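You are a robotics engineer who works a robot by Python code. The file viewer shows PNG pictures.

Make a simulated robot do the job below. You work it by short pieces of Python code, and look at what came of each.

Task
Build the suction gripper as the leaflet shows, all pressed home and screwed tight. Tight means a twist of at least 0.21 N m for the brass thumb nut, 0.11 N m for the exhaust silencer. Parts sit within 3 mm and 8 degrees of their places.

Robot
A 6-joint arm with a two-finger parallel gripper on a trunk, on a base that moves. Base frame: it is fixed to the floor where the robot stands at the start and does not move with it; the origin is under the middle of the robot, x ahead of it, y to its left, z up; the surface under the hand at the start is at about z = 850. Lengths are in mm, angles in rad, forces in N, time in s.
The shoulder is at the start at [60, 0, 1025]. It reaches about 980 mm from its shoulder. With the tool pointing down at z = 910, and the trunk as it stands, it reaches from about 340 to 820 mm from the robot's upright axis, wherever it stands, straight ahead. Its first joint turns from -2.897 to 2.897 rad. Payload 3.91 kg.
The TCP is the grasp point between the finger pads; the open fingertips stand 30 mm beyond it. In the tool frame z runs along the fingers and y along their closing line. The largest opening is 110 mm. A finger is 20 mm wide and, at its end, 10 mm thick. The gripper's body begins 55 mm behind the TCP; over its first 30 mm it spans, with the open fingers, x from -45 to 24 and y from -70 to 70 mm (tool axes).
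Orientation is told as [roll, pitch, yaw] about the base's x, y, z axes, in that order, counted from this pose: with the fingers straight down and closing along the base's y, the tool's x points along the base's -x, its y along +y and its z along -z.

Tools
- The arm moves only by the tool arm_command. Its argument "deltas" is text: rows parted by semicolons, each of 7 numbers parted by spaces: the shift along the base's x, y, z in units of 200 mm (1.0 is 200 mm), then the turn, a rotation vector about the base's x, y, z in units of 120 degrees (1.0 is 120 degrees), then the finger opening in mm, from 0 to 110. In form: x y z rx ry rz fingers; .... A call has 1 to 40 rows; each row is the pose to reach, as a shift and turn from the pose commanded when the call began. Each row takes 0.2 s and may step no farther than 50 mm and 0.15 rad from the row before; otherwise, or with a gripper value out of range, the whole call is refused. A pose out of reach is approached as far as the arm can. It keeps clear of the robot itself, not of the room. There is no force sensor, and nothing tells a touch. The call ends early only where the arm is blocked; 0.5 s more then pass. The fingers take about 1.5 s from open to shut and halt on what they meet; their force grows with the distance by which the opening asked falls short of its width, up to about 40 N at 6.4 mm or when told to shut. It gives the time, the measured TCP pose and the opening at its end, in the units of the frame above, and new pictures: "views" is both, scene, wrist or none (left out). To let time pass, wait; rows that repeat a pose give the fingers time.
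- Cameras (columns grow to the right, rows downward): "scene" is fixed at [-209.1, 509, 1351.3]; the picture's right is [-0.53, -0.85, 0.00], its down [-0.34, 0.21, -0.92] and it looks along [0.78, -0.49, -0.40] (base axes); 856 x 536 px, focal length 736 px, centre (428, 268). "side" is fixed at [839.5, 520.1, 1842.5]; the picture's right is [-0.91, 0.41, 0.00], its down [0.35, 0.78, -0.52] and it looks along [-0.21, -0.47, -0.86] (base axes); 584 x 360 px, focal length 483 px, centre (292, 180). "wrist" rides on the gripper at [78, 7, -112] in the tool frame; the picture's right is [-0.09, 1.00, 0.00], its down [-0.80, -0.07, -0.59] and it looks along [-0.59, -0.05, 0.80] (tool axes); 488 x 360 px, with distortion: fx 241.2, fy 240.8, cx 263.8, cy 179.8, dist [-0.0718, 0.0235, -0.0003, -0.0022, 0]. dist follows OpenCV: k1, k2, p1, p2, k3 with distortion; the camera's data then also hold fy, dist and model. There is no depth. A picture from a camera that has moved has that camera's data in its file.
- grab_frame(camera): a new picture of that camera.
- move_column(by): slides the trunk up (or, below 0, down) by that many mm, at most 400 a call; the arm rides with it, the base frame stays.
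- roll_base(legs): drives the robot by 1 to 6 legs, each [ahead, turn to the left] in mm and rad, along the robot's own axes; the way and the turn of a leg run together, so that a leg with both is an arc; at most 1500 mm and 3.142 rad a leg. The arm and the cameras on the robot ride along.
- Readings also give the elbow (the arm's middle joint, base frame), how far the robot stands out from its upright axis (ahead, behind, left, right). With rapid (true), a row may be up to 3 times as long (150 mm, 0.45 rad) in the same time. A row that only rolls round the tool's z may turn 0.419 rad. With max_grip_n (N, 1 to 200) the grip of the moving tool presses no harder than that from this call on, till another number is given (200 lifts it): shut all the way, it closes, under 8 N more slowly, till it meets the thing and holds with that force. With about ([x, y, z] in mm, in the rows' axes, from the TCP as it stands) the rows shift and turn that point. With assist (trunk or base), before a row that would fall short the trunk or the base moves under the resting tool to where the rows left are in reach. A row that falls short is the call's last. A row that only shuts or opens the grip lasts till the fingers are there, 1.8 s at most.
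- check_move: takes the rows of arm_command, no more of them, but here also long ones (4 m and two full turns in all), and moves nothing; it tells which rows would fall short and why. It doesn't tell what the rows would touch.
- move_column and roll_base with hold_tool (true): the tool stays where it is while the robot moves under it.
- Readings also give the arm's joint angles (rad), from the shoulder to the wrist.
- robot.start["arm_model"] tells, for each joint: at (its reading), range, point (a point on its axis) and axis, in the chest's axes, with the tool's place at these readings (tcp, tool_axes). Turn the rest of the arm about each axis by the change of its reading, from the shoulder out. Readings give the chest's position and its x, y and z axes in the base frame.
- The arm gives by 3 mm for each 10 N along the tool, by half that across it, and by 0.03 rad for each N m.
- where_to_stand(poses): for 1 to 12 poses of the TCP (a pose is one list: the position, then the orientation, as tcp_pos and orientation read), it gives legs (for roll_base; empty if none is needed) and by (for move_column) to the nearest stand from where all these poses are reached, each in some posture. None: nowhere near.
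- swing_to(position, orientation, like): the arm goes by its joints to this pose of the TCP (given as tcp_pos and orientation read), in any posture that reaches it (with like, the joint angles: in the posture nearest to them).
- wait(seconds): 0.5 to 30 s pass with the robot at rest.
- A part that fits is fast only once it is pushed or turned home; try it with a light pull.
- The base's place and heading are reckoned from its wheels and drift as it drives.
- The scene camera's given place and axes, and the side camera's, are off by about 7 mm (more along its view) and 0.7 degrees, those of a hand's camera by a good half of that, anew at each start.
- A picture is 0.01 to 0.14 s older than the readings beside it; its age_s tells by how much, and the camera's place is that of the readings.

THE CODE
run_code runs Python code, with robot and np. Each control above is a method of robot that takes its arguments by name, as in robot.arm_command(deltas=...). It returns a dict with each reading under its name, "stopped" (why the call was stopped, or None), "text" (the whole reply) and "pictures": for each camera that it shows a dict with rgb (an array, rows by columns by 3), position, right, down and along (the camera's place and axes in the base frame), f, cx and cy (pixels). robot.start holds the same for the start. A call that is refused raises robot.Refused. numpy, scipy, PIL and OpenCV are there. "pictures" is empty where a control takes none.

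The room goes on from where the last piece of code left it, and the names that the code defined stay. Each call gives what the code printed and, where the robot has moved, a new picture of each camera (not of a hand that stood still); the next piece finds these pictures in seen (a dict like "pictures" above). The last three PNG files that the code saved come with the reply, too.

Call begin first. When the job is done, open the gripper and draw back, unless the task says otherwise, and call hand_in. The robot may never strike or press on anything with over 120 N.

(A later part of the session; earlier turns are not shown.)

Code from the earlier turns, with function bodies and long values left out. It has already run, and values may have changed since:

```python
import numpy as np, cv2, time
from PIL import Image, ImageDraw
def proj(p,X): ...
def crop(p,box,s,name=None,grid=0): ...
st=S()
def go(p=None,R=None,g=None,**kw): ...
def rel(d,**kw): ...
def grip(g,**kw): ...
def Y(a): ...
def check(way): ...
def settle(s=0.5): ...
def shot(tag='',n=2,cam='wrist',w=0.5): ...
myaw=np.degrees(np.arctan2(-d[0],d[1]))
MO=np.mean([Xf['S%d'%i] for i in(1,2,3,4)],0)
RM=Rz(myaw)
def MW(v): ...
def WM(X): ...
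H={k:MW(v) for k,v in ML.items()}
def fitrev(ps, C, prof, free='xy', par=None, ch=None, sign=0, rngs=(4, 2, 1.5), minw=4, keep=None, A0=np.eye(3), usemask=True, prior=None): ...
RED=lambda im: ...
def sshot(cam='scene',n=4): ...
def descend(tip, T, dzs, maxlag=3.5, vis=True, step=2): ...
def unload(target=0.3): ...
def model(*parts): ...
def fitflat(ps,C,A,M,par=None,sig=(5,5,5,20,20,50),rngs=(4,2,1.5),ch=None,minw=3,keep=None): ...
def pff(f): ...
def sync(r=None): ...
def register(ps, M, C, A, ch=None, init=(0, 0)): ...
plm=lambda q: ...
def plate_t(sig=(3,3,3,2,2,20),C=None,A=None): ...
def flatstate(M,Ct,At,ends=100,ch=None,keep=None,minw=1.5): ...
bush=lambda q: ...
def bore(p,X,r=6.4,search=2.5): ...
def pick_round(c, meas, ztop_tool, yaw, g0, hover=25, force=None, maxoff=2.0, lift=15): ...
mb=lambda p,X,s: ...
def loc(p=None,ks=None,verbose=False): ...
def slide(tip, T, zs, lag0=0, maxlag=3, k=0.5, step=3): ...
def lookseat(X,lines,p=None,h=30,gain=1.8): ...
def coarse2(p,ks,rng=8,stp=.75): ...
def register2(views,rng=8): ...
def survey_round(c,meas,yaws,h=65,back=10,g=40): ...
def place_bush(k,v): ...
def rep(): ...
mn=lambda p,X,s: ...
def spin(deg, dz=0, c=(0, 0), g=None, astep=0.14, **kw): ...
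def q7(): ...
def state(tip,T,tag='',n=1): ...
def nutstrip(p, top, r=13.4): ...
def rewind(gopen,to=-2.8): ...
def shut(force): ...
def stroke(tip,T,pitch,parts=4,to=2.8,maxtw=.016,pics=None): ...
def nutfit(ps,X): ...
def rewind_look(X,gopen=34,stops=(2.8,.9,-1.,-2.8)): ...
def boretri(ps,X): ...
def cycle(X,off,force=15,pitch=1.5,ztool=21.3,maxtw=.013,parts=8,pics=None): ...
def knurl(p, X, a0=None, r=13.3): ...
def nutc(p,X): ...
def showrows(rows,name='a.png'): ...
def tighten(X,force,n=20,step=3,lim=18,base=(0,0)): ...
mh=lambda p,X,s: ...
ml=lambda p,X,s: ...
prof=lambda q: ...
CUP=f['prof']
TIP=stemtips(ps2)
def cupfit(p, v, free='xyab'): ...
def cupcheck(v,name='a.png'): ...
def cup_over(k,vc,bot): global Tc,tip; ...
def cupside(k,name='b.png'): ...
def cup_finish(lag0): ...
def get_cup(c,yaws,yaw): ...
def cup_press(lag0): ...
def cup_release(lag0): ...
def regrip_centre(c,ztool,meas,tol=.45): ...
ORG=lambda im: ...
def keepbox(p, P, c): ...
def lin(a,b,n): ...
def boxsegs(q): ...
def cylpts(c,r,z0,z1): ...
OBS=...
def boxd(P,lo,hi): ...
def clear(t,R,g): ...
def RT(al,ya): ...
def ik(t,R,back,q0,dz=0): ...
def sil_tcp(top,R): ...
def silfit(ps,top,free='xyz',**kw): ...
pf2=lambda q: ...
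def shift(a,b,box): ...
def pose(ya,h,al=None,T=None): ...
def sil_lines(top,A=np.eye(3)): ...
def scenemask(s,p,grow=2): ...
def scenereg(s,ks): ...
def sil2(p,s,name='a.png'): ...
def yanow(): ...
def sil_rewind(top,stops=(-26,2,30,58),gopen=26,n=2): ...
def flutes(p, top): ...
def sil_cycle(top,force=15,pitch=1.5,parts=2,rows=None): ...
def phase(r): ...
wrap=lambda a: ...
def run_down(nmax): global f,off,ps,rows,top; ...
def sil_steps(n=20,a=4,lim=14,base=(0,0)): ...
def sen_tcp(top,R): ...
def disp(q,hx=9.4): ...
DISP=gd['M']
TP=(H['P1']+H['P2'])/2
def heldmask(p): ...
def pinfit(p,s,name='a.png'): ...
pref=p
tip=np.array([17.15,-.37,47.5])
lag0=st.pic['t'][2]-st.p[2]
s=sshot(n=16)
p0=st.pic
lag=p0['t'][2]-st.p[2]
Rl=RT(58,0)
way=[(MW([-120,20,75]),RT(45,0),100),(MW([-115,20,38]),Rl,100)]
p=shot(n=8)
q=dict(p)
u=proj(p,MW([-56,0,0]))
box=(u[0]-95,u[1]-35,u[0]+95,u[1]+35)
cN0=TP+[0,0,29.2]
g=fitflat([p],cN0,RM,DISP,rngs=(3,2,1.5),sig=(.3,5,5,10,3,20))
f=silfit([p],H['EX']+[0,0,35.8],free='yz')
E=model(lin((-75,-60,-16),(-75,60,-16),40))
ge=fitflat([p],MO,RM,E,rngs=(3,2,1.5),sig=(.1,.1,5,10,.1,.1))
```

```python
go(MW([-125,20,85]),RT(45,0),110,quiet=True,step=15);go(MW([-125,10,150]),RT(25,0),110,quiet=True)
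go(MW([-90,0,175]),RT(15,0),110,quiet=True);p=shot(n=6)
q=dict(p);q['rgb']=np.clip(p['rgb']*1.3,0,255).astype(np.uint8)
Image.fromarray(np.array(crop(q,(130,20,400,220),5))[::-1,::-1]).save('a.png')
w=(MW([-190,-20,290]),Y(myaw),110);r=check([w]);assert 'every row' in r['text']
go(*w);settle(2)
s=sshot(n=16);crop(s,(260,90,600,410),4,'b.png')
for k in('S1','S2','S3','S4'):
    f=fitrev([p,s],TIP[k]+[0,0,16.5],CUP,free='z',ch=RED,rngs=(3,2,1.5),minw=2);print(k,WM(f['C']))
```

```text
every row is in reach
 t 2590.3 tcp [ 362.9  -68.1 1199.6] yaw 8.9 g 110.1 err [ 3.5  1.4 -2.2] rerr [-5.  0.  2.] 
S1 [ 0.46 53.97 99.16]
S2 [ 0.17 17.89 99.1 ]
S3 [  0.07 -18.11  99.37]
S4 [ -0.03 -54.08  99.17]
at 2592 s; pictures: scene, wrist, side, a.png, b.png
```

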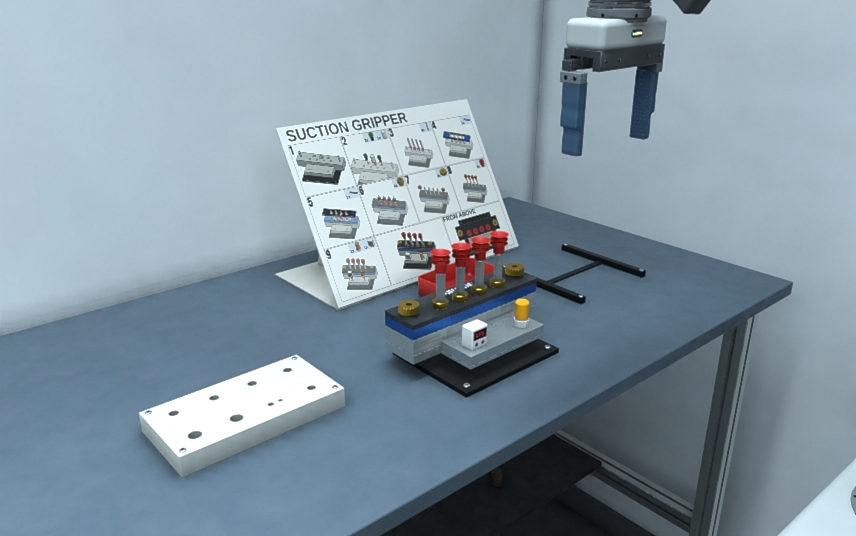

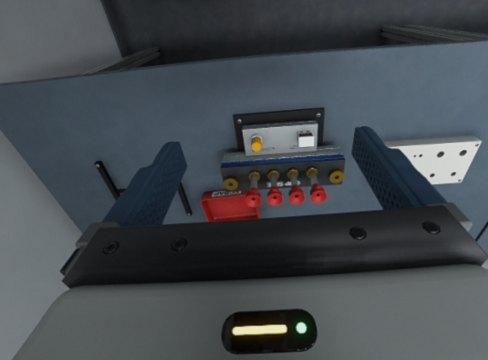

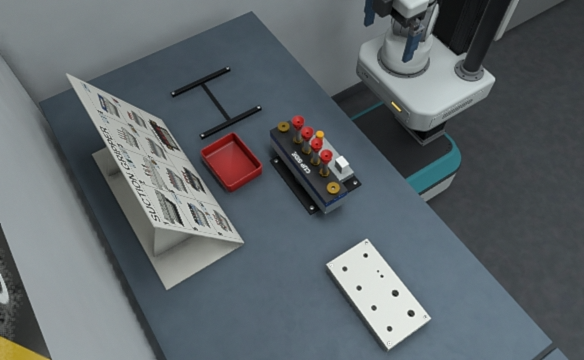

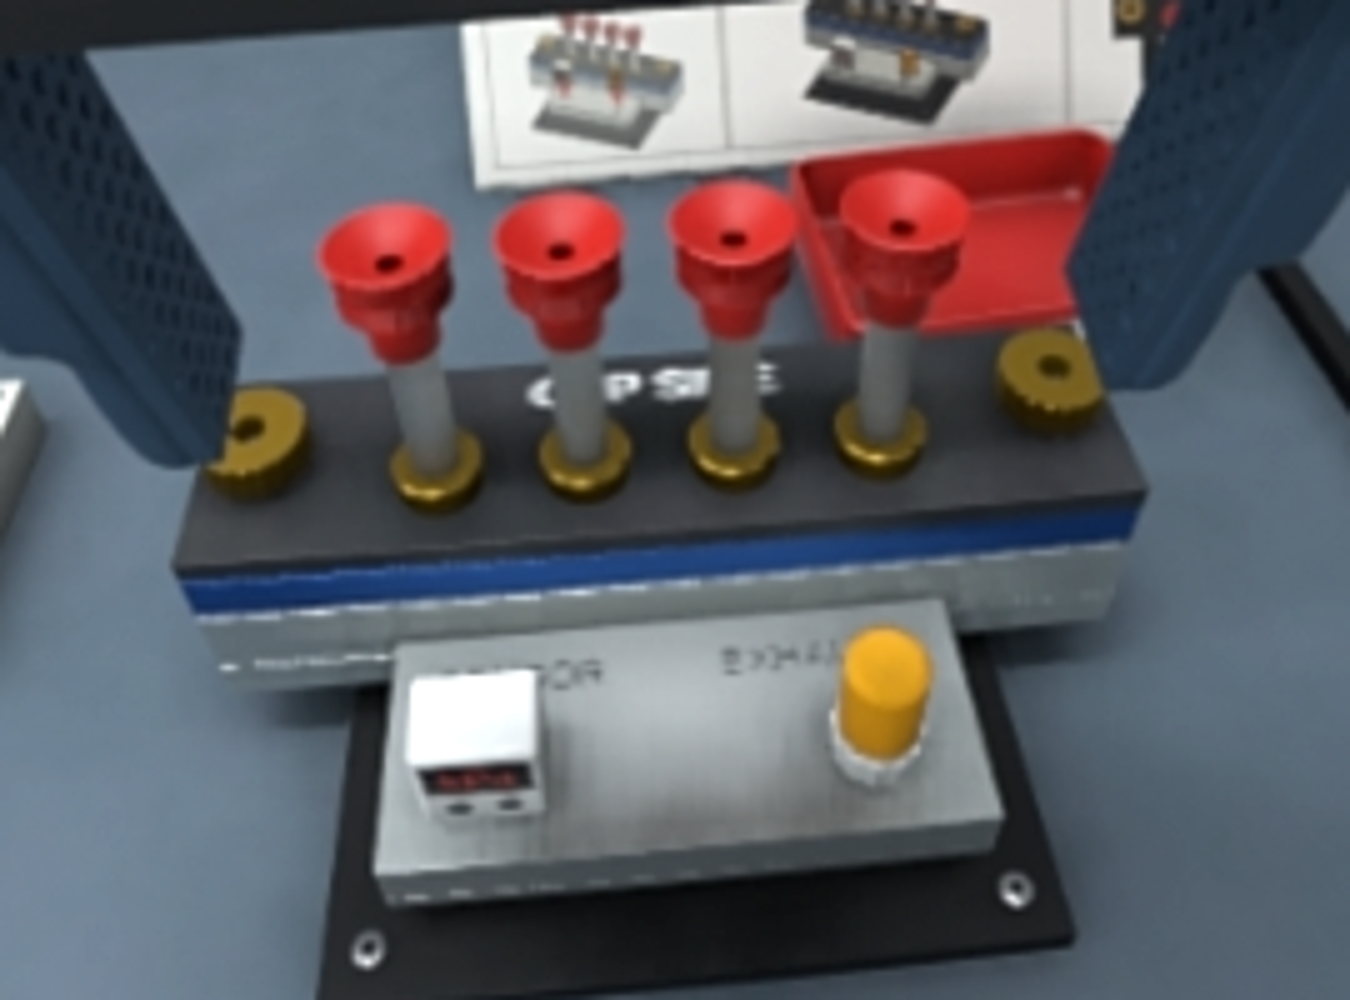

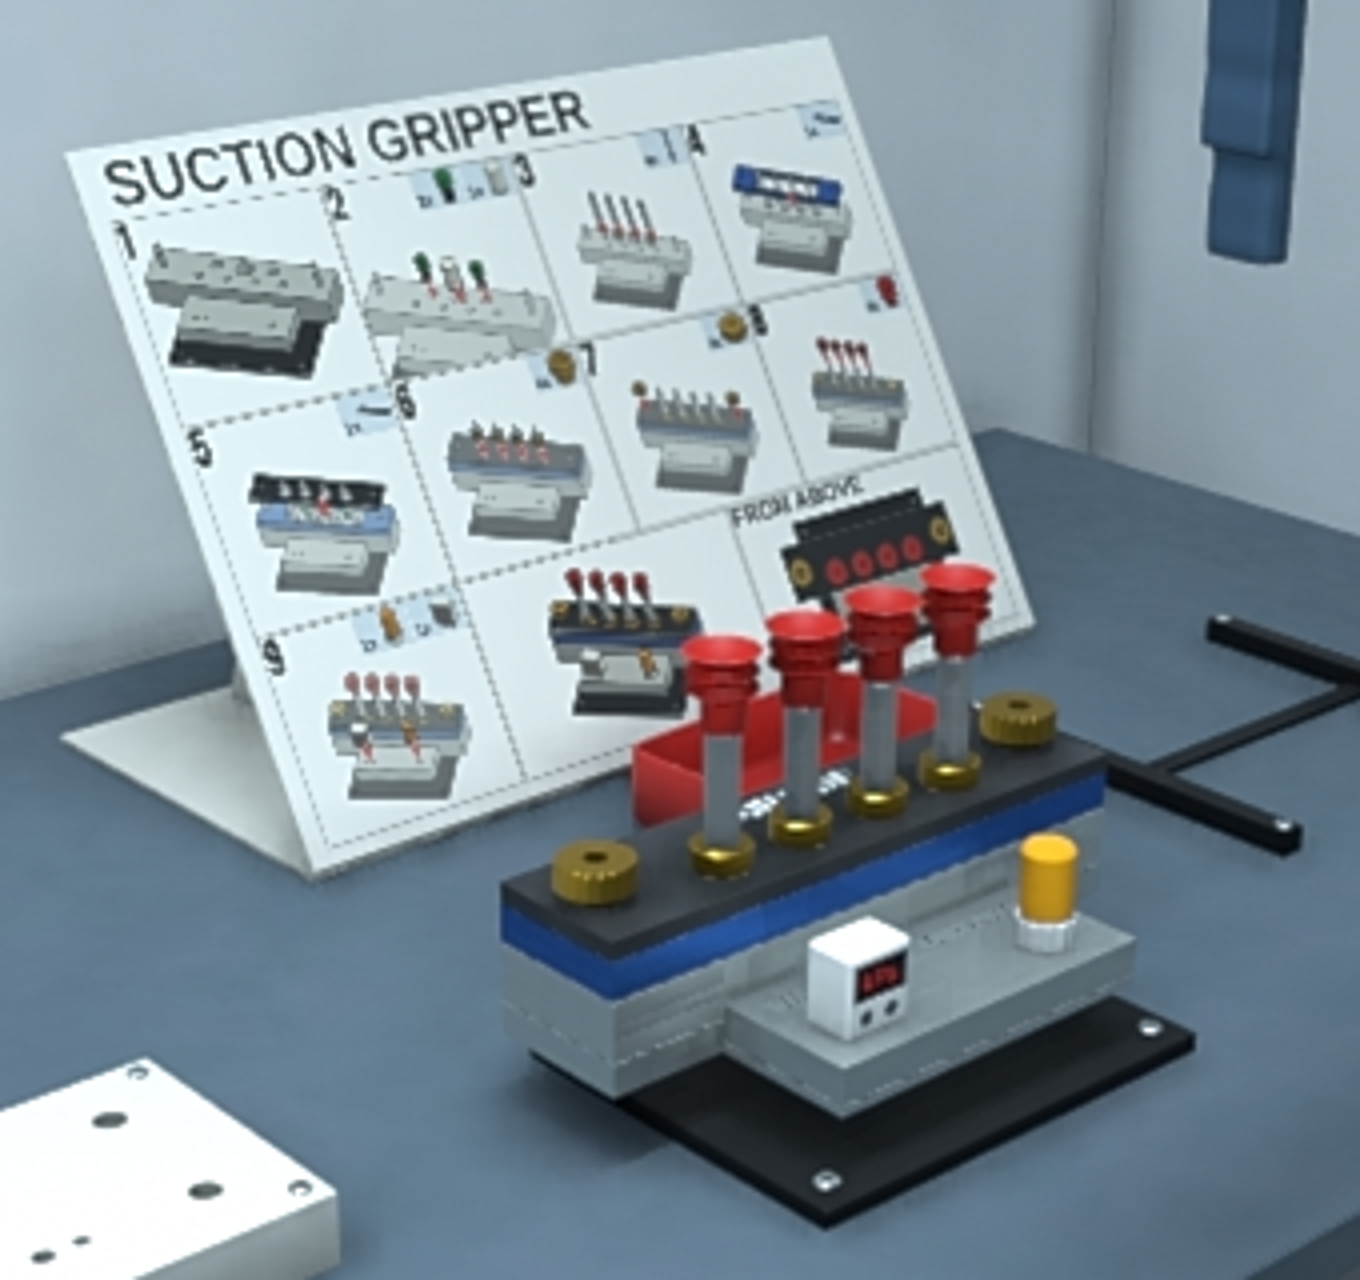

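Request:
hand_in()

```text
Handed in.
```

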